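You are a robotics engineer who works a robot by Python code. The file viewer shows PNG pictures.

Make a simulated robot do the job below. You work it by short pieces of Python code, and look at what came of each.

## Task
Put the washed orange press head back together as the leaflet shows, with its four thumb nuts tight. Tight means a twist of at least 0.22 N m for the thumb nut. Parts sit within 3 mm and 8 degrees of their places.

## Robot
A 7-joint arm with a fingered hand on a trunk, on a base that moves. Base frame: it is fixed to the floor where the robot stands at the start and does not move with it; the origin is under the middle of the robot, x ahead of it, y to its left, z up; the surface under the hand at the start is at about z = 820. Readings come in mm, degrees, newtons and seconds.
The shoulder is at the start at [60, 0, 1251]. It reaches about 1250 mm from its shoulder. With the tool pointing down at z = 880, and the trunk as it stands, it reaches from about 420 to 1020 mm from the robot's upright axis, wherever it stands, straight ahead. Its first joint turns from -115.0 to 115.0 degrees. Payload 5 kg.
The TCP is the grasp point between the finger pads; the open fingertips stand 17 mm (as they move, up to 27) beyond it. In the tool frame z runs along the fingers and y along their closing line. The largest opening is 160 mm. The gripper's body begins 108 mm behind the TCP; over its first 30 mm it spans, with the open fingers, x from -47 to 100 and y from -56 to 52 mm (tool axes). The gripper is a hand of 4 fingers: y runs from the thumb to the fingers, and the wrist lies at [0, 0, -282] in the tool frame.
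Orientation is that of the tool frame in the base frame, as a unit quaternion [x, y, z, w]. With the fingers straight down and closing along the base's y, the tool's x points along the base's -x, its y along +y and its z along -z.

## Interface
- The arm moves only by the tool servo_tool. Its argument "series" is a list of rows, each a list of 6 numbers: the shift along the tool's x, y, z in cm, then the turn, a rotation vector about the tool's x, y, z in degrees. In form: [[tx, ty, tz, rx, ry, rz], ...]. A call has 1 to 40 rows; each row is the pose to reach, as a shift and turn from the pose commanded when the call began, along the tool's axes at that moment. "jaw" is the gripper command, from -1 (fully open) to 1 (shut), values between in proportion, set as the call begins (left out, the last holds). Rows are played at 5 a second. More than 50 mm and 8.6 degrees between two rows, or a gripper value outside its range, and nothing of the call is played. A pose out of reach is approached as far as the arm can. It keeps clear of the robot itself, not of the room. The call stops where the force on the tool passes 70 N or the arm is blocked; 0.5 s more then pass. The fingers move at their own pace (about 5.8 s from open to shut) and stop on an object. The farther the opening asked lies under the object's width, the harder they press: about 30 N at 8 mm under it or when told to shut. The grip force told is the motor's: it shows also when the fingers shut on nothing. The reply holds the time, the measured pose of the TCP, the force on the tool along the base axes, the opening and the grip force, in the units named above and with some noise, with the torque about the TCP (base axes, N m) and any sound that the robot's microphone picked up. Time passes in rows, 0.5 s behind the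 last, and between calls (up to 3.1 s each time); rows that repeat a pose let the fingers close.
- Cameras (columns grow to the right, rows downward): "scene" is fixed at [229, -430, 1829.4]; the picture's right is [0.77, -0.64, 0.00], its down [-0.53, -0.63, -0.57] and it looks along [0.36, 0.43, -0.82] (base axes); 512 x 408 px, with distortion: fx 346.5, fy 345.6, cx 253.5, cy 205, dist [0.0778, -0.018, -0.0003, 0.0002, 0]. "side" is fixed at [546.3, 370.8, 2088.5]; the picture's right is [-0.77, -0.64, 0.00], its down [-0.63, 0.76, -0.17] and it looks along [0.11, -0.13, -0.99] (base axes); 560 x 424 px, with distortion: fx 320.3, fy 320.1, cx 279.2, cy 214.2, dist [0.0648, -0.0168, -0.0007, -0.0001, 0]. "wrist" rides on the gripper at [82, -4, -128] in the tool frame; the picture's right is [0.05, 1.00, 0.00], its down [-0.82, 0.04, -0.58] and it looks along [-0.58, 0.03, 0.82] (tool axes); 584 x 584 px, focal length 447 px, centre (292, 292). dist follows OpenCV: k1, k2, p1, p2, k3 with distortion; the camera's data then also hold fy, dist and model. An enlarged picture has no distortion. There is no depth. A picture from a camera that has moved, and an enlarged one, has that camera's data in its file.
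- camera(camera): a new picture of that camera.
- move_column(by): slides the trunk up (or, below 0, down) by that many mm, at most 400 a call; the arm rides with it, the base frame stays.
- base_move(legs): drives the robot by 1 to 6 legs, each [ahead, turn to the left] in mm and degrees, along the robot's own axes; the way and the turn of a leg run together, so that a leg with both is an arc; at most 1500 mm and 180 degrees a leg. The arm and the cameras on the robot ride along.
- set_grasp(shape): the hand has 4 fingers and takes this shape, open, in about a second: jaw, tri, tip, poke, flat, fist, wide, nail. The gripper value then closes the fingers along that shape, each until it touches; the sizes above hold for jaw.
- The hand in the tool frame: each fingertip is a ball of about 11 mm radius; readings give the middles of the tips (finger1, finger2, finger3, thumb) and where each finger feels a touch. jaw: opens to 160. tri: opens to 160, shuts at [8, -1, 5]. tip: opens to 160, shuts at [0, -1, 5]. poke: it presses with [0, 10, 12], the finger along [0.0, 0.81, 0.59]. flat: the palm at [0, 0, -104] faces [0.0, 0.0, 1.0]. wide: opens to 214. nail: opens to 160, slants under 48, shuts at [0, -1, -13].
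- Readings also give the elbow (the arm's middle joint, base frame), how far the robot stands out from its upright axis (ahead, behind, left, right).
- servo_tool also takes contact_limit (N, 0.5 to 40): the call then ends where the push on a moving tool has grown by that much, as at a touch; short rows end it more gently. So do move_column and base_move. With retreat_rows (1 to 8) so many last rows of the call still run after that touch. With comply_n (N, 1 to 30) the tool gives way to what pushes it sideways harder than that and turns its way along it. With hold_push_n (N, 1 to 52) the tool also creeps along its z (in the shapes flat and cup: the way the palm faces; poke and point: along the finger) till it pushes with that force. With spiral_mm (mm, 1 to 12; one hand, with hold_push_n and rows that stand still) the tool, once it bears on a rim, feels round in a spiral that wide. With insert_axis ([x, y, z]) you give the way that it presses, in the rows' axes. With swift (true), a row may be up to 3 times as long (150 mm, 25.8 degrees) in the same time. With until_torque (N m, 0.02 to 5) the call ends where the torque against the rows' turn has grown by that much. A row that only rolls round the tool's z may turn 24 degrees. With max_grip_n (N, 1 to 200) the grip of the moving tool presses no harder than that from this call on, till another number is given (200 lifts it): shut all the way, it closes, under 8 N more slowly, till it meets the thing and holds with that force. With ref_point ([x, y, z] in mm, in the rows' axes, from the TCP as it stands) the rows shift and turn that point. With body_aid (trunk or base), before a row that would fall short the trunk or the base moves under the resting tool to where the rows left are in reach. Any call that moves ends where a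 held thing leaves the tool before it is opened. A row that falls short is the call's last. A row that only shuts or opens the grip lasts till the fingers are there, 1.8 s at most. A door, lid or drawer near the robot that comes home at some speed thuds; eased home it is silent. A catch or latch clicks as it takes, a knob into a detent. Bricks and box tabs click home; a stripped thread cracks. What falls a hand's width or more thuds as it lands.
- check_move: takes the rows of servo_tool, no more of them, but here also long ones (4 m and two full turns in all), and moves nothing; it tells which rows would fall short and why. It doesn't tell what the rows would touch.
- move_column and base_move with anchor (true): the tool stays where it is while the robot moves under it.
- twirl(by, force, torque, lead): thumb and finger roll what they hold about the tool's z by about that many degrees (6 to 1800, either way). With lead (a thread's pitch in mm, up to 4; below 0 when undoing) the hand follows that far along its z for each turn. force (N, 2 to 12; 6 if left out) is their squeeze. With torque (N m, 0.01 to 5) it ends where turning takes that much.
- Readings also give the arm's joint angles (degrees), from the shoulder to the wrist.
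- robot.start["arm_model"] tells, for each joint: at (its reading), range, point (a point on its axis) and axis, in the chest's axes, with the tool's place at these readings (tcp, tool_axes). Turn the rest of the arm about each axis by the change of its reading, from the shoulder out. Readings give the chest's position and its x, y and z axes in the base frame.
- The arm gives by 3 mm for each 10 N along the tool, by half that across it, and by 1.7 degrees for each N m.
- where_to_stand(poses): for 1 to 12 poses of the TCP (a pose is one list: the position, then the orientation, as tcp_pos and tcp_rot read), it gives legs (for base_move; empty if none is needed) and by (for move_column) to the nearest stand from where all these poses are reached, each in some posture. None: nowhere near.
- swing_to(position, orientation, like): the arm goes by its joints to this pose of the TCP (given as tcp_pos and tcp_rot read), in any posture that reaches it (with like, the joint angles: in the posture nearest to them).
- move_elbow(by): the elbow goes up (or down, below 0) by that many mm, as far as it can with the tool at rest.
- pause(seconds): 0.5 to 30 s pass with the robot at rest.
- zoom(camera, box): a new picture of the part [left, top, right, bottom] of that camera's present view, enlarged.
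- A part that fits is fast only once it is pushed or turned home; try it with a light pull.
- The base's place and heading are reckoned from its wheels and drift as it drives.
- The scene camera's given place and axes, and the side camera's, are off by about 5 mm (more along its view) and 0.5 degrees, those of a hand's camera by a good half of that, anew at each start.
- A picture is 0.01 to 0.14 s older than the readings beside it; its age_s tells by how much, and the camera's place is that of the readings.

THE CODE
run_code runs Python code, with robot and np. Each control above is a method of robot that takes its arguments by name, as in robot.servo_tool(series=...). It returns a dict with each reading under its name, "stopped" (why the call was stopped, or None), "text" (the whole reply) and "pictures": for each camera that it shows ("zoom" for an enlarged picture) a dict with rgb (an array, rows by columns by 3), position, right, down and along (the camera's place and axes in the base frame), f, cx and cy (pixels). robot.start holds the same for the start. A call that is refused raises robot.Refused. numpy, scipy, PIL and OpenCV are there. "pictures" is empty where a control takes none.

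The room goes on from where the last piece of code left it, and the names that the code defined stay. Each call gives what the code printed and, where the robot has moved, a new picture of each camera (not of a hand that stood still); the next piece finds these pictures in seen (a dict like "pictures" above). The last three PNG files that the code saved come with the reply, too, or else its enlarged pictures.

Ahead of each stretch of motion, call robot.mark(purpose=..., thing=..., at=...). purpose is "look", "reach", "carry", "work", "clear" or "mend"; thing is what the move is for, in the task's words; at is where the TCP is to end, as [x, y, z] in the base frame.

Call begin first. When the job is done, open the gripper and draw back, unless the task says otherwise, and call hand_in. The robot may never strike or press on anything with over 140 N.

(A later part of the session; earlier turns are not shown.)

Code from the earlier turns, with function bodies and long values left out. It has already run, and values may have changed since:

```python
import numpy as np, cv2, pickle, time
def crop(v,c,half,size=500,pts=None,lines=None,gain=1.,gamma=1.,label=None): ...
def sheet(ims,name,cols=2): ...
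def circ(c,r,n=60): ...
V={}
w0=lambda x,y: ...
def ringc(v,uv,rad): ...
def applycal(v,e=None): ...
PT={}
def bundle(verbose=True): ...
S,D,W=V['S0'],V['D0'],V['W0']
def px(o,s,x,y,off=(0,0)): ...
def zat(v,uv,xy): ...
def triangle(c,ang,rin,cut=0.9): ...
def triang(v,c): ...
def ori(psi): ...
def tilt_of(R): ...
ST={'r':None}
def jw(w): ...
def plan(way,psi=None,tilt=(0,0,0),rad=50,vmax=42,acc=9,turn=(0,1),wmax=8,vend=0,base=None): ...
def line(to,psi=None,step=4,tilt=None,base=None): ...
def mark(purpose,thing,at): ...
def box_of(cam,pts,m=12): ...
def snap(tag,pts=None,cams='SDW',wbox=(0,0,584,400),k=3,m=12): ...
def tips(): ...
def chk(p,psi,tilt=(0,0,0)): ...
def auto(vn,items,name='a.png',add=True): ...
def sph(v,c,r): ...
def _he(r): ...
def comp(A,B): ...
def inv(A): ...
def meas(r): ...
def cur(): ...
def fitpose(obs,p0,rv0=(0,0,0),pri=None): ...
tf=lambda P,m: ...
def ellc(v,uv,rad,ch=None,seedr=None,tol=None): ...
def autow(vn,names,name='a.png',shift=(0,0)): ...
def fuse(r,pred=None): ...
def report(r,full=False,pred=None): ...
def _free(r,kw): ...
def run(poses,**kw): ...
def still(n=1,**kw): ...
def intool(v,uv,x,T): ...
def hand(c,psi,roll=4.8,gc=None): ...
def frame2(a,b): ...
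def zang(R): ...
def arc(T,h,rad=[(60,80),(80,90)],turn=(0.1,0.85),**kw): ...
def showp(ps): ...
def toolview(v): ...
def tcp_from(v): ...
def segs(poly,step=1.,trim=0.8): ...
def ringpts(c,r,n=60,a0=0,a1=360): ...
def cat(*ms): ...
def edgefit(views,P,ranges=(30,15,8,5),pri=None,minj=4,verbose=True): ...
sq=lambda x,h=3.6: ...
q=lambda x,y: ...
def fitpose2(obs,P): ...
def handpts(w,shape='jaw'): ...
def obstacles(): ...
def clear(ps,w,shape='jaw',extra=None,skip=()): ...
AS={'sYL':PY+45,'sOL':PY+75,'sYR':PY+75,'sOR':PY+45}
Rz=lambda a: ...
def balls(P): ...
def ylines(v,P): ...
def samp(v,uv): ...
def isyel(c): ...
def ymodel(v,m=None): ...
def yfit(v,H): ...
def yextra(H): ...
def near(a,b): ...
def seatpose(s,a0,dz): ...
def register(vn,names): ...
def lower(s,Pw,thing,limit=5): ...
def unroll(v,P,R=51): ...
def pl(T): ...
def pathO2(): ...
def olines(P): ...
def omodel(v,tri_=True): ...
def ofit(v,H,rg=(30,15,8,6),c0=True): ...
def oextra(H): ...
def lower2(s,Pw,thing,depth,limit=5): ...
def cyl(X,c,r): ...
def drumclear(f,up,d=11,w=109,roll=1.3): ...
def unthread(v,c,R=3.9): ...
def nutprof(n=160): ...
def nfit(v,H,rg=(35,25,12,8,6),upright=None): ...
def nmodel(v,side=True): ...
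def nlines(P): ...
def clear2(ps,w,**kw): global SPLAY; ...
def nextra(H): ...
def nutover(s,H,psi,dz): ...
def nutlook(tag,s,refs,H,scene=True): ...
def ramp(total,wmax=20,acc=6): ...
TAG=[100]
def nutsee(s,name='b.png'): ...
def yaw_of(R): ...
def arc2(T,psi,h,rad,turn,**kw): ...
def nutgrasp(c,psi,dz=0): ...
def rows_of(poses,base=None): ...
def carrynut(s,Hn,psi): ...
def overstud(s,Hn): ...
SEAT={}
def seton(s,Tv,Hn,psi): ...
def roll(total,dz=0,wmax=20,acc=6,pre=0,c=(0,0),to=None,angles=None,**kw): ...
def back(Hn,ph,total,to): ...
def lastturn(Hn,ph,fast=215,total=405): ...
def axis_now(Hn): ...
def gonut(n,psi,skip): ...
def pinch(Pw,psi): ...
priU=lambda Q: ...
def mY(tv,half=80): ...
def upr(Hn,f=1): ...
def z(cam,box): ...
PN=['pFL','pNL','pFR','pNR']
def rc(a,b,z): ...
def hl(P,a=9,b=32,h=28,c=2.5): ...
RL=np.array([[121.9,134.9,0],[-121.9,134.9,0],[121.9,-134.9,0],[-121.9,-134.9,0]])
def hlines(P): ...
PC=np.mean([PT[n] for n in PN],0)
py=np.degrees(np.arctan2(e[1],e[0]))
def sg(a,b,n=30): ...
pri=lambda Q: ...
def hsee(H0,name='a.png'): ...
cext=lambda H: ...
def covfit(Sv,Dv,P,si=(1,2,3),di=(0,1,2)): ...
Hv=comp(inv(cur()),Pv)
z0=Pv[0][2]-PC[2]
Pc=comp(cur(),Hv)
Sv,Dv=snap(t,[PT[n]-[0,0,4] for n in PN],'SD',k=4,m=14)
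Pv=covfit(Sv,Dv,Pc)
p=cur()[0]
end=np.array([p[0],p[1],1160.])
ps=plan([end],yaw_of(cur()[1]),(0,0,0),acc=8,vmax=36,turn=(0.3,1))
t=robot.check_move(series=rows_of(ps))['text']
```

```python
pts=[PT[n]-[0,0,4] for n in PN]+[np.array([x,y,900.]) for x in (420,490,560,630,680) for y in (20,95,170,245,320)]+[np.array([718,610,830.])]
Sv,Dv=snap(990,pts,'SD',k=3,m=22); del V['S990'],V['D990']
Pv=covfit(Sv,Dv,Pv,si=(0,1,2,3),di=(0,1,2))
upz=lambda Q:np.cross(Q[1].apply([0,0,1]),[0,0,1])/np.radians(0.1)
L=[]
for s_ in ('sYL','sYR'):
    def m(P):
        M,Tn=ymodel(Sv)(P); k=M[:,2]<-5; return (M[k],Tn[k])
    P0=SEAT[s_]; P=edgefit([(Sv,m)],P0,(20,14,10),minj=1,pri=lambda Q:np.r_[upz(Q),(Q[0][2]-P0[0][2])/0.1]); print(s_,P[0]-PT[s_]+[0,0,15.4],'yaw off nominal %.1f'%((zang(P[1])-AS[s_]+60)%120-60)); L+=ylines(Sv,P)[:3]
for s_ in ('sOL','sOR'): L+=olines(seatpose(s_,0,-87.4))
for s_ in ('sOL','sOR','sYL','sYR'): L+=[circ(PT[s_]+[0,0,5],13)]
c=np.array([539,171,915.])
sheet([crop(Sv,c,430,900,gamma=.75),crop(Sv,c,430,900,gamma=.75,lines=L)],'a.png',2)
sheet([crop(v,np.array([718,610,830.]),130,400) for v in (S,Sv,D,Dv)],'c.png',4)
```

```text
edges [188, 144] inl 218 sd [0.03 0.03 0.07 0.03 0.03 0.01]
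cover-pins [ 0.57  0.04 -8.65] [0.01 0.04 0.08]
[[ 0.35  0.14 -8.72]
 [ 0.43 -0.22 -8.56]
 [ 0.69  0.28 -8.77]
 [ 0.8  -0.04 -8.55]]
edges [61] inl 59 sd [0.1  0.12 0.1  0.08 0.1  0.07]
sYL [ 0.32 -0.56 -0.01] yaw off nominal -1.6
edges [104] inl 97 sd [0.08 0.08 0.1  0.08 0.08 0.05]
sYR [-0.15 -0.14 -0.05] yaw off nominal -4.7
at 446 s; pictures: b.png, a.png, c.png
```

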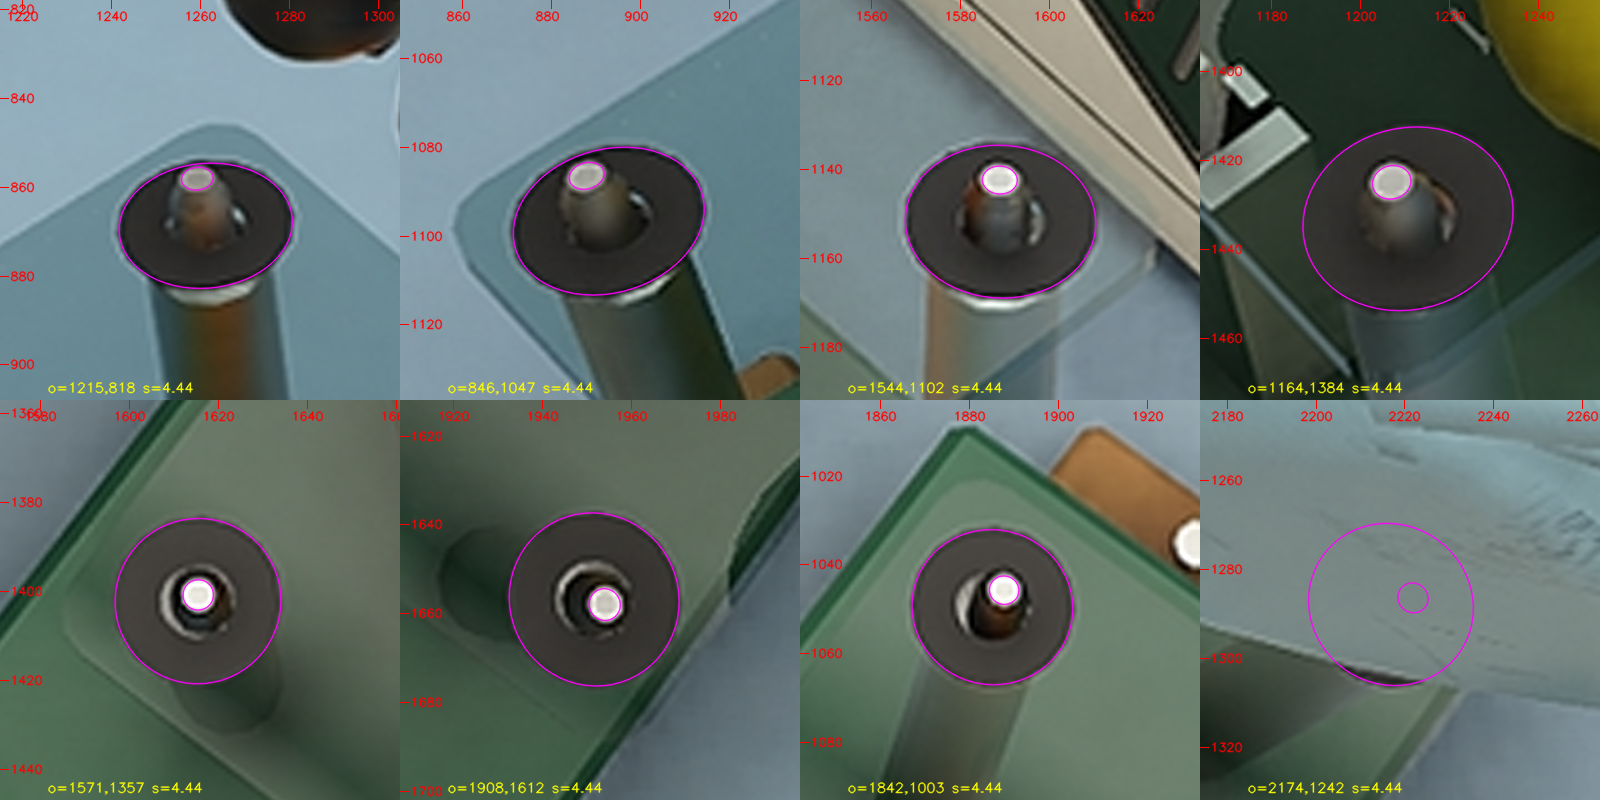

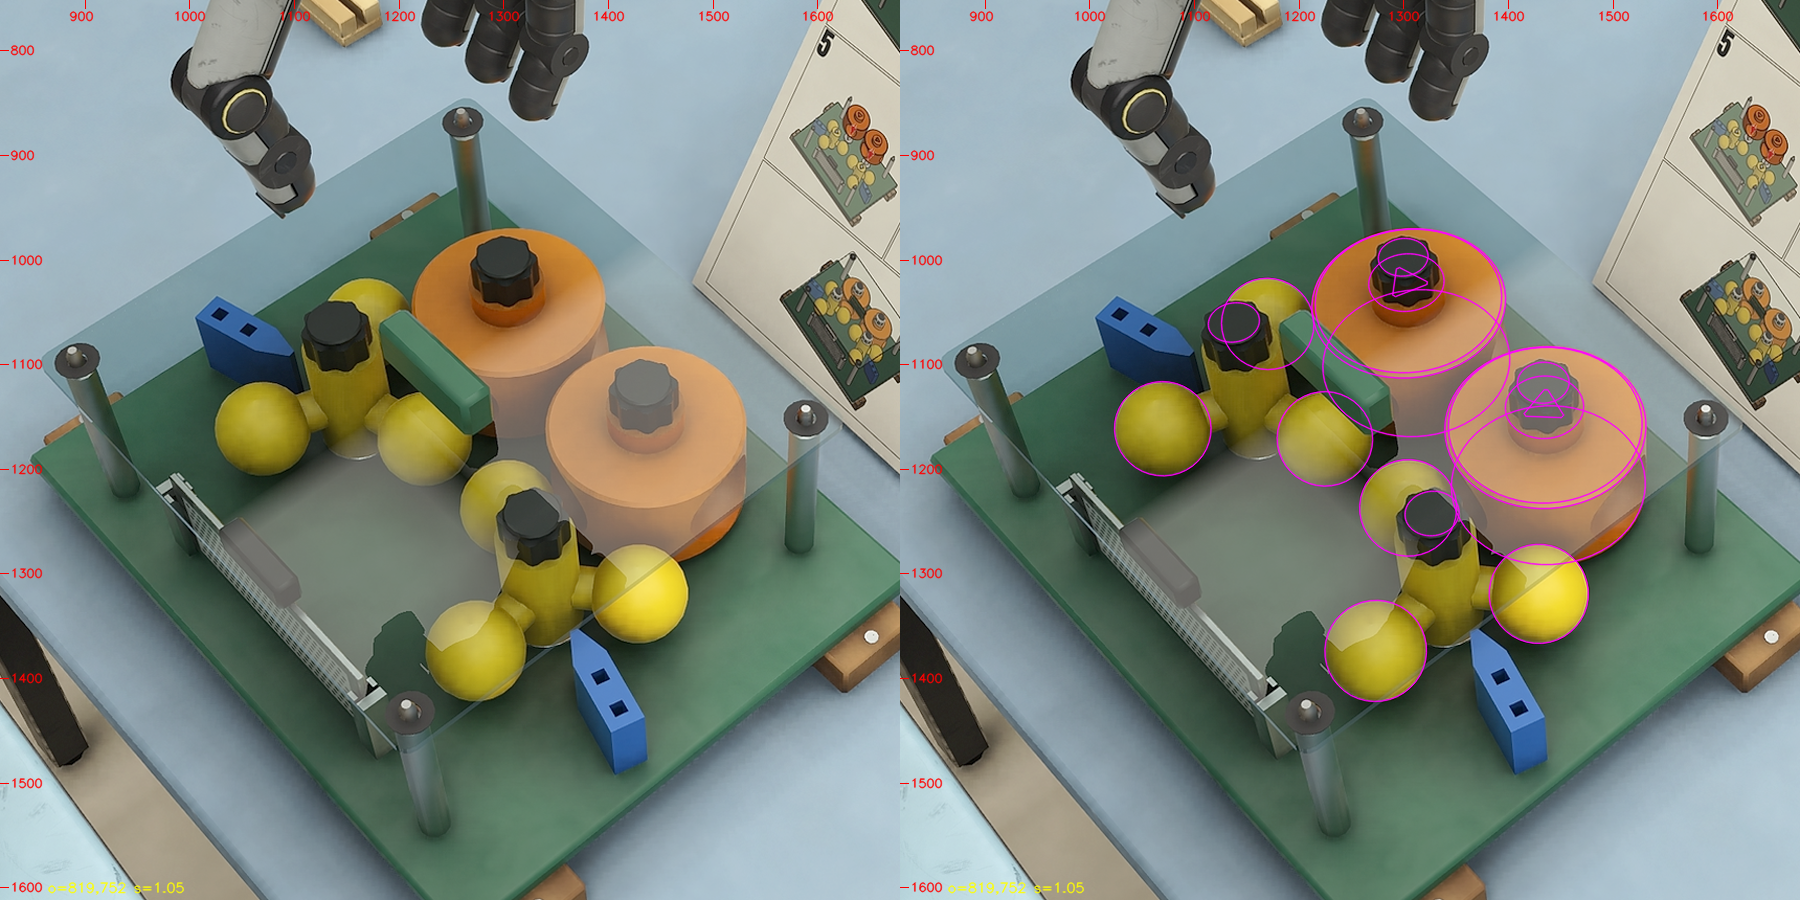

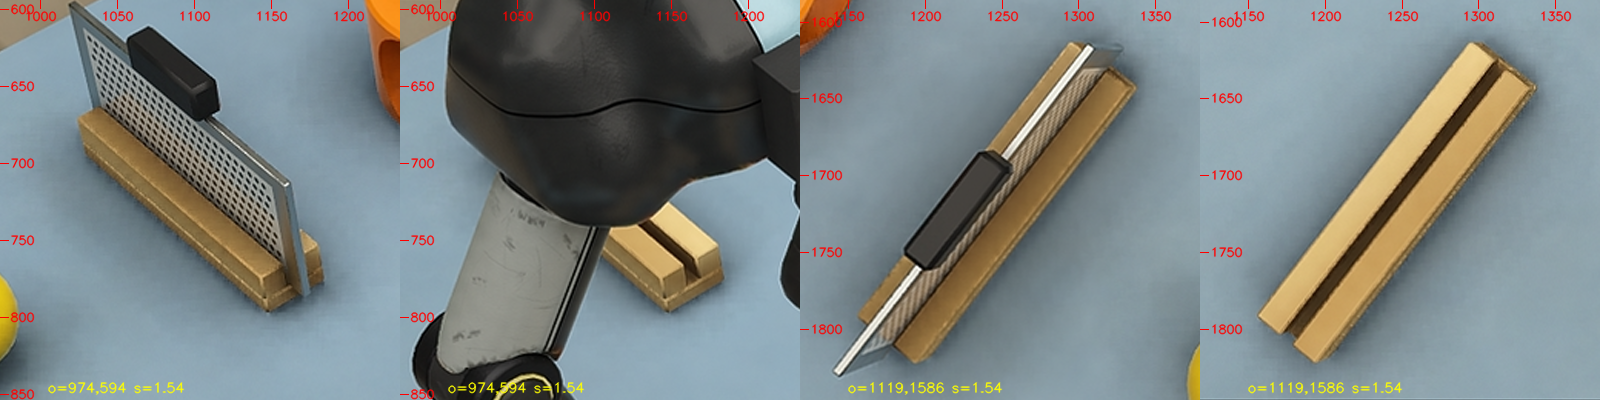

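Request:
hand_in()

```text
Handed in.
```

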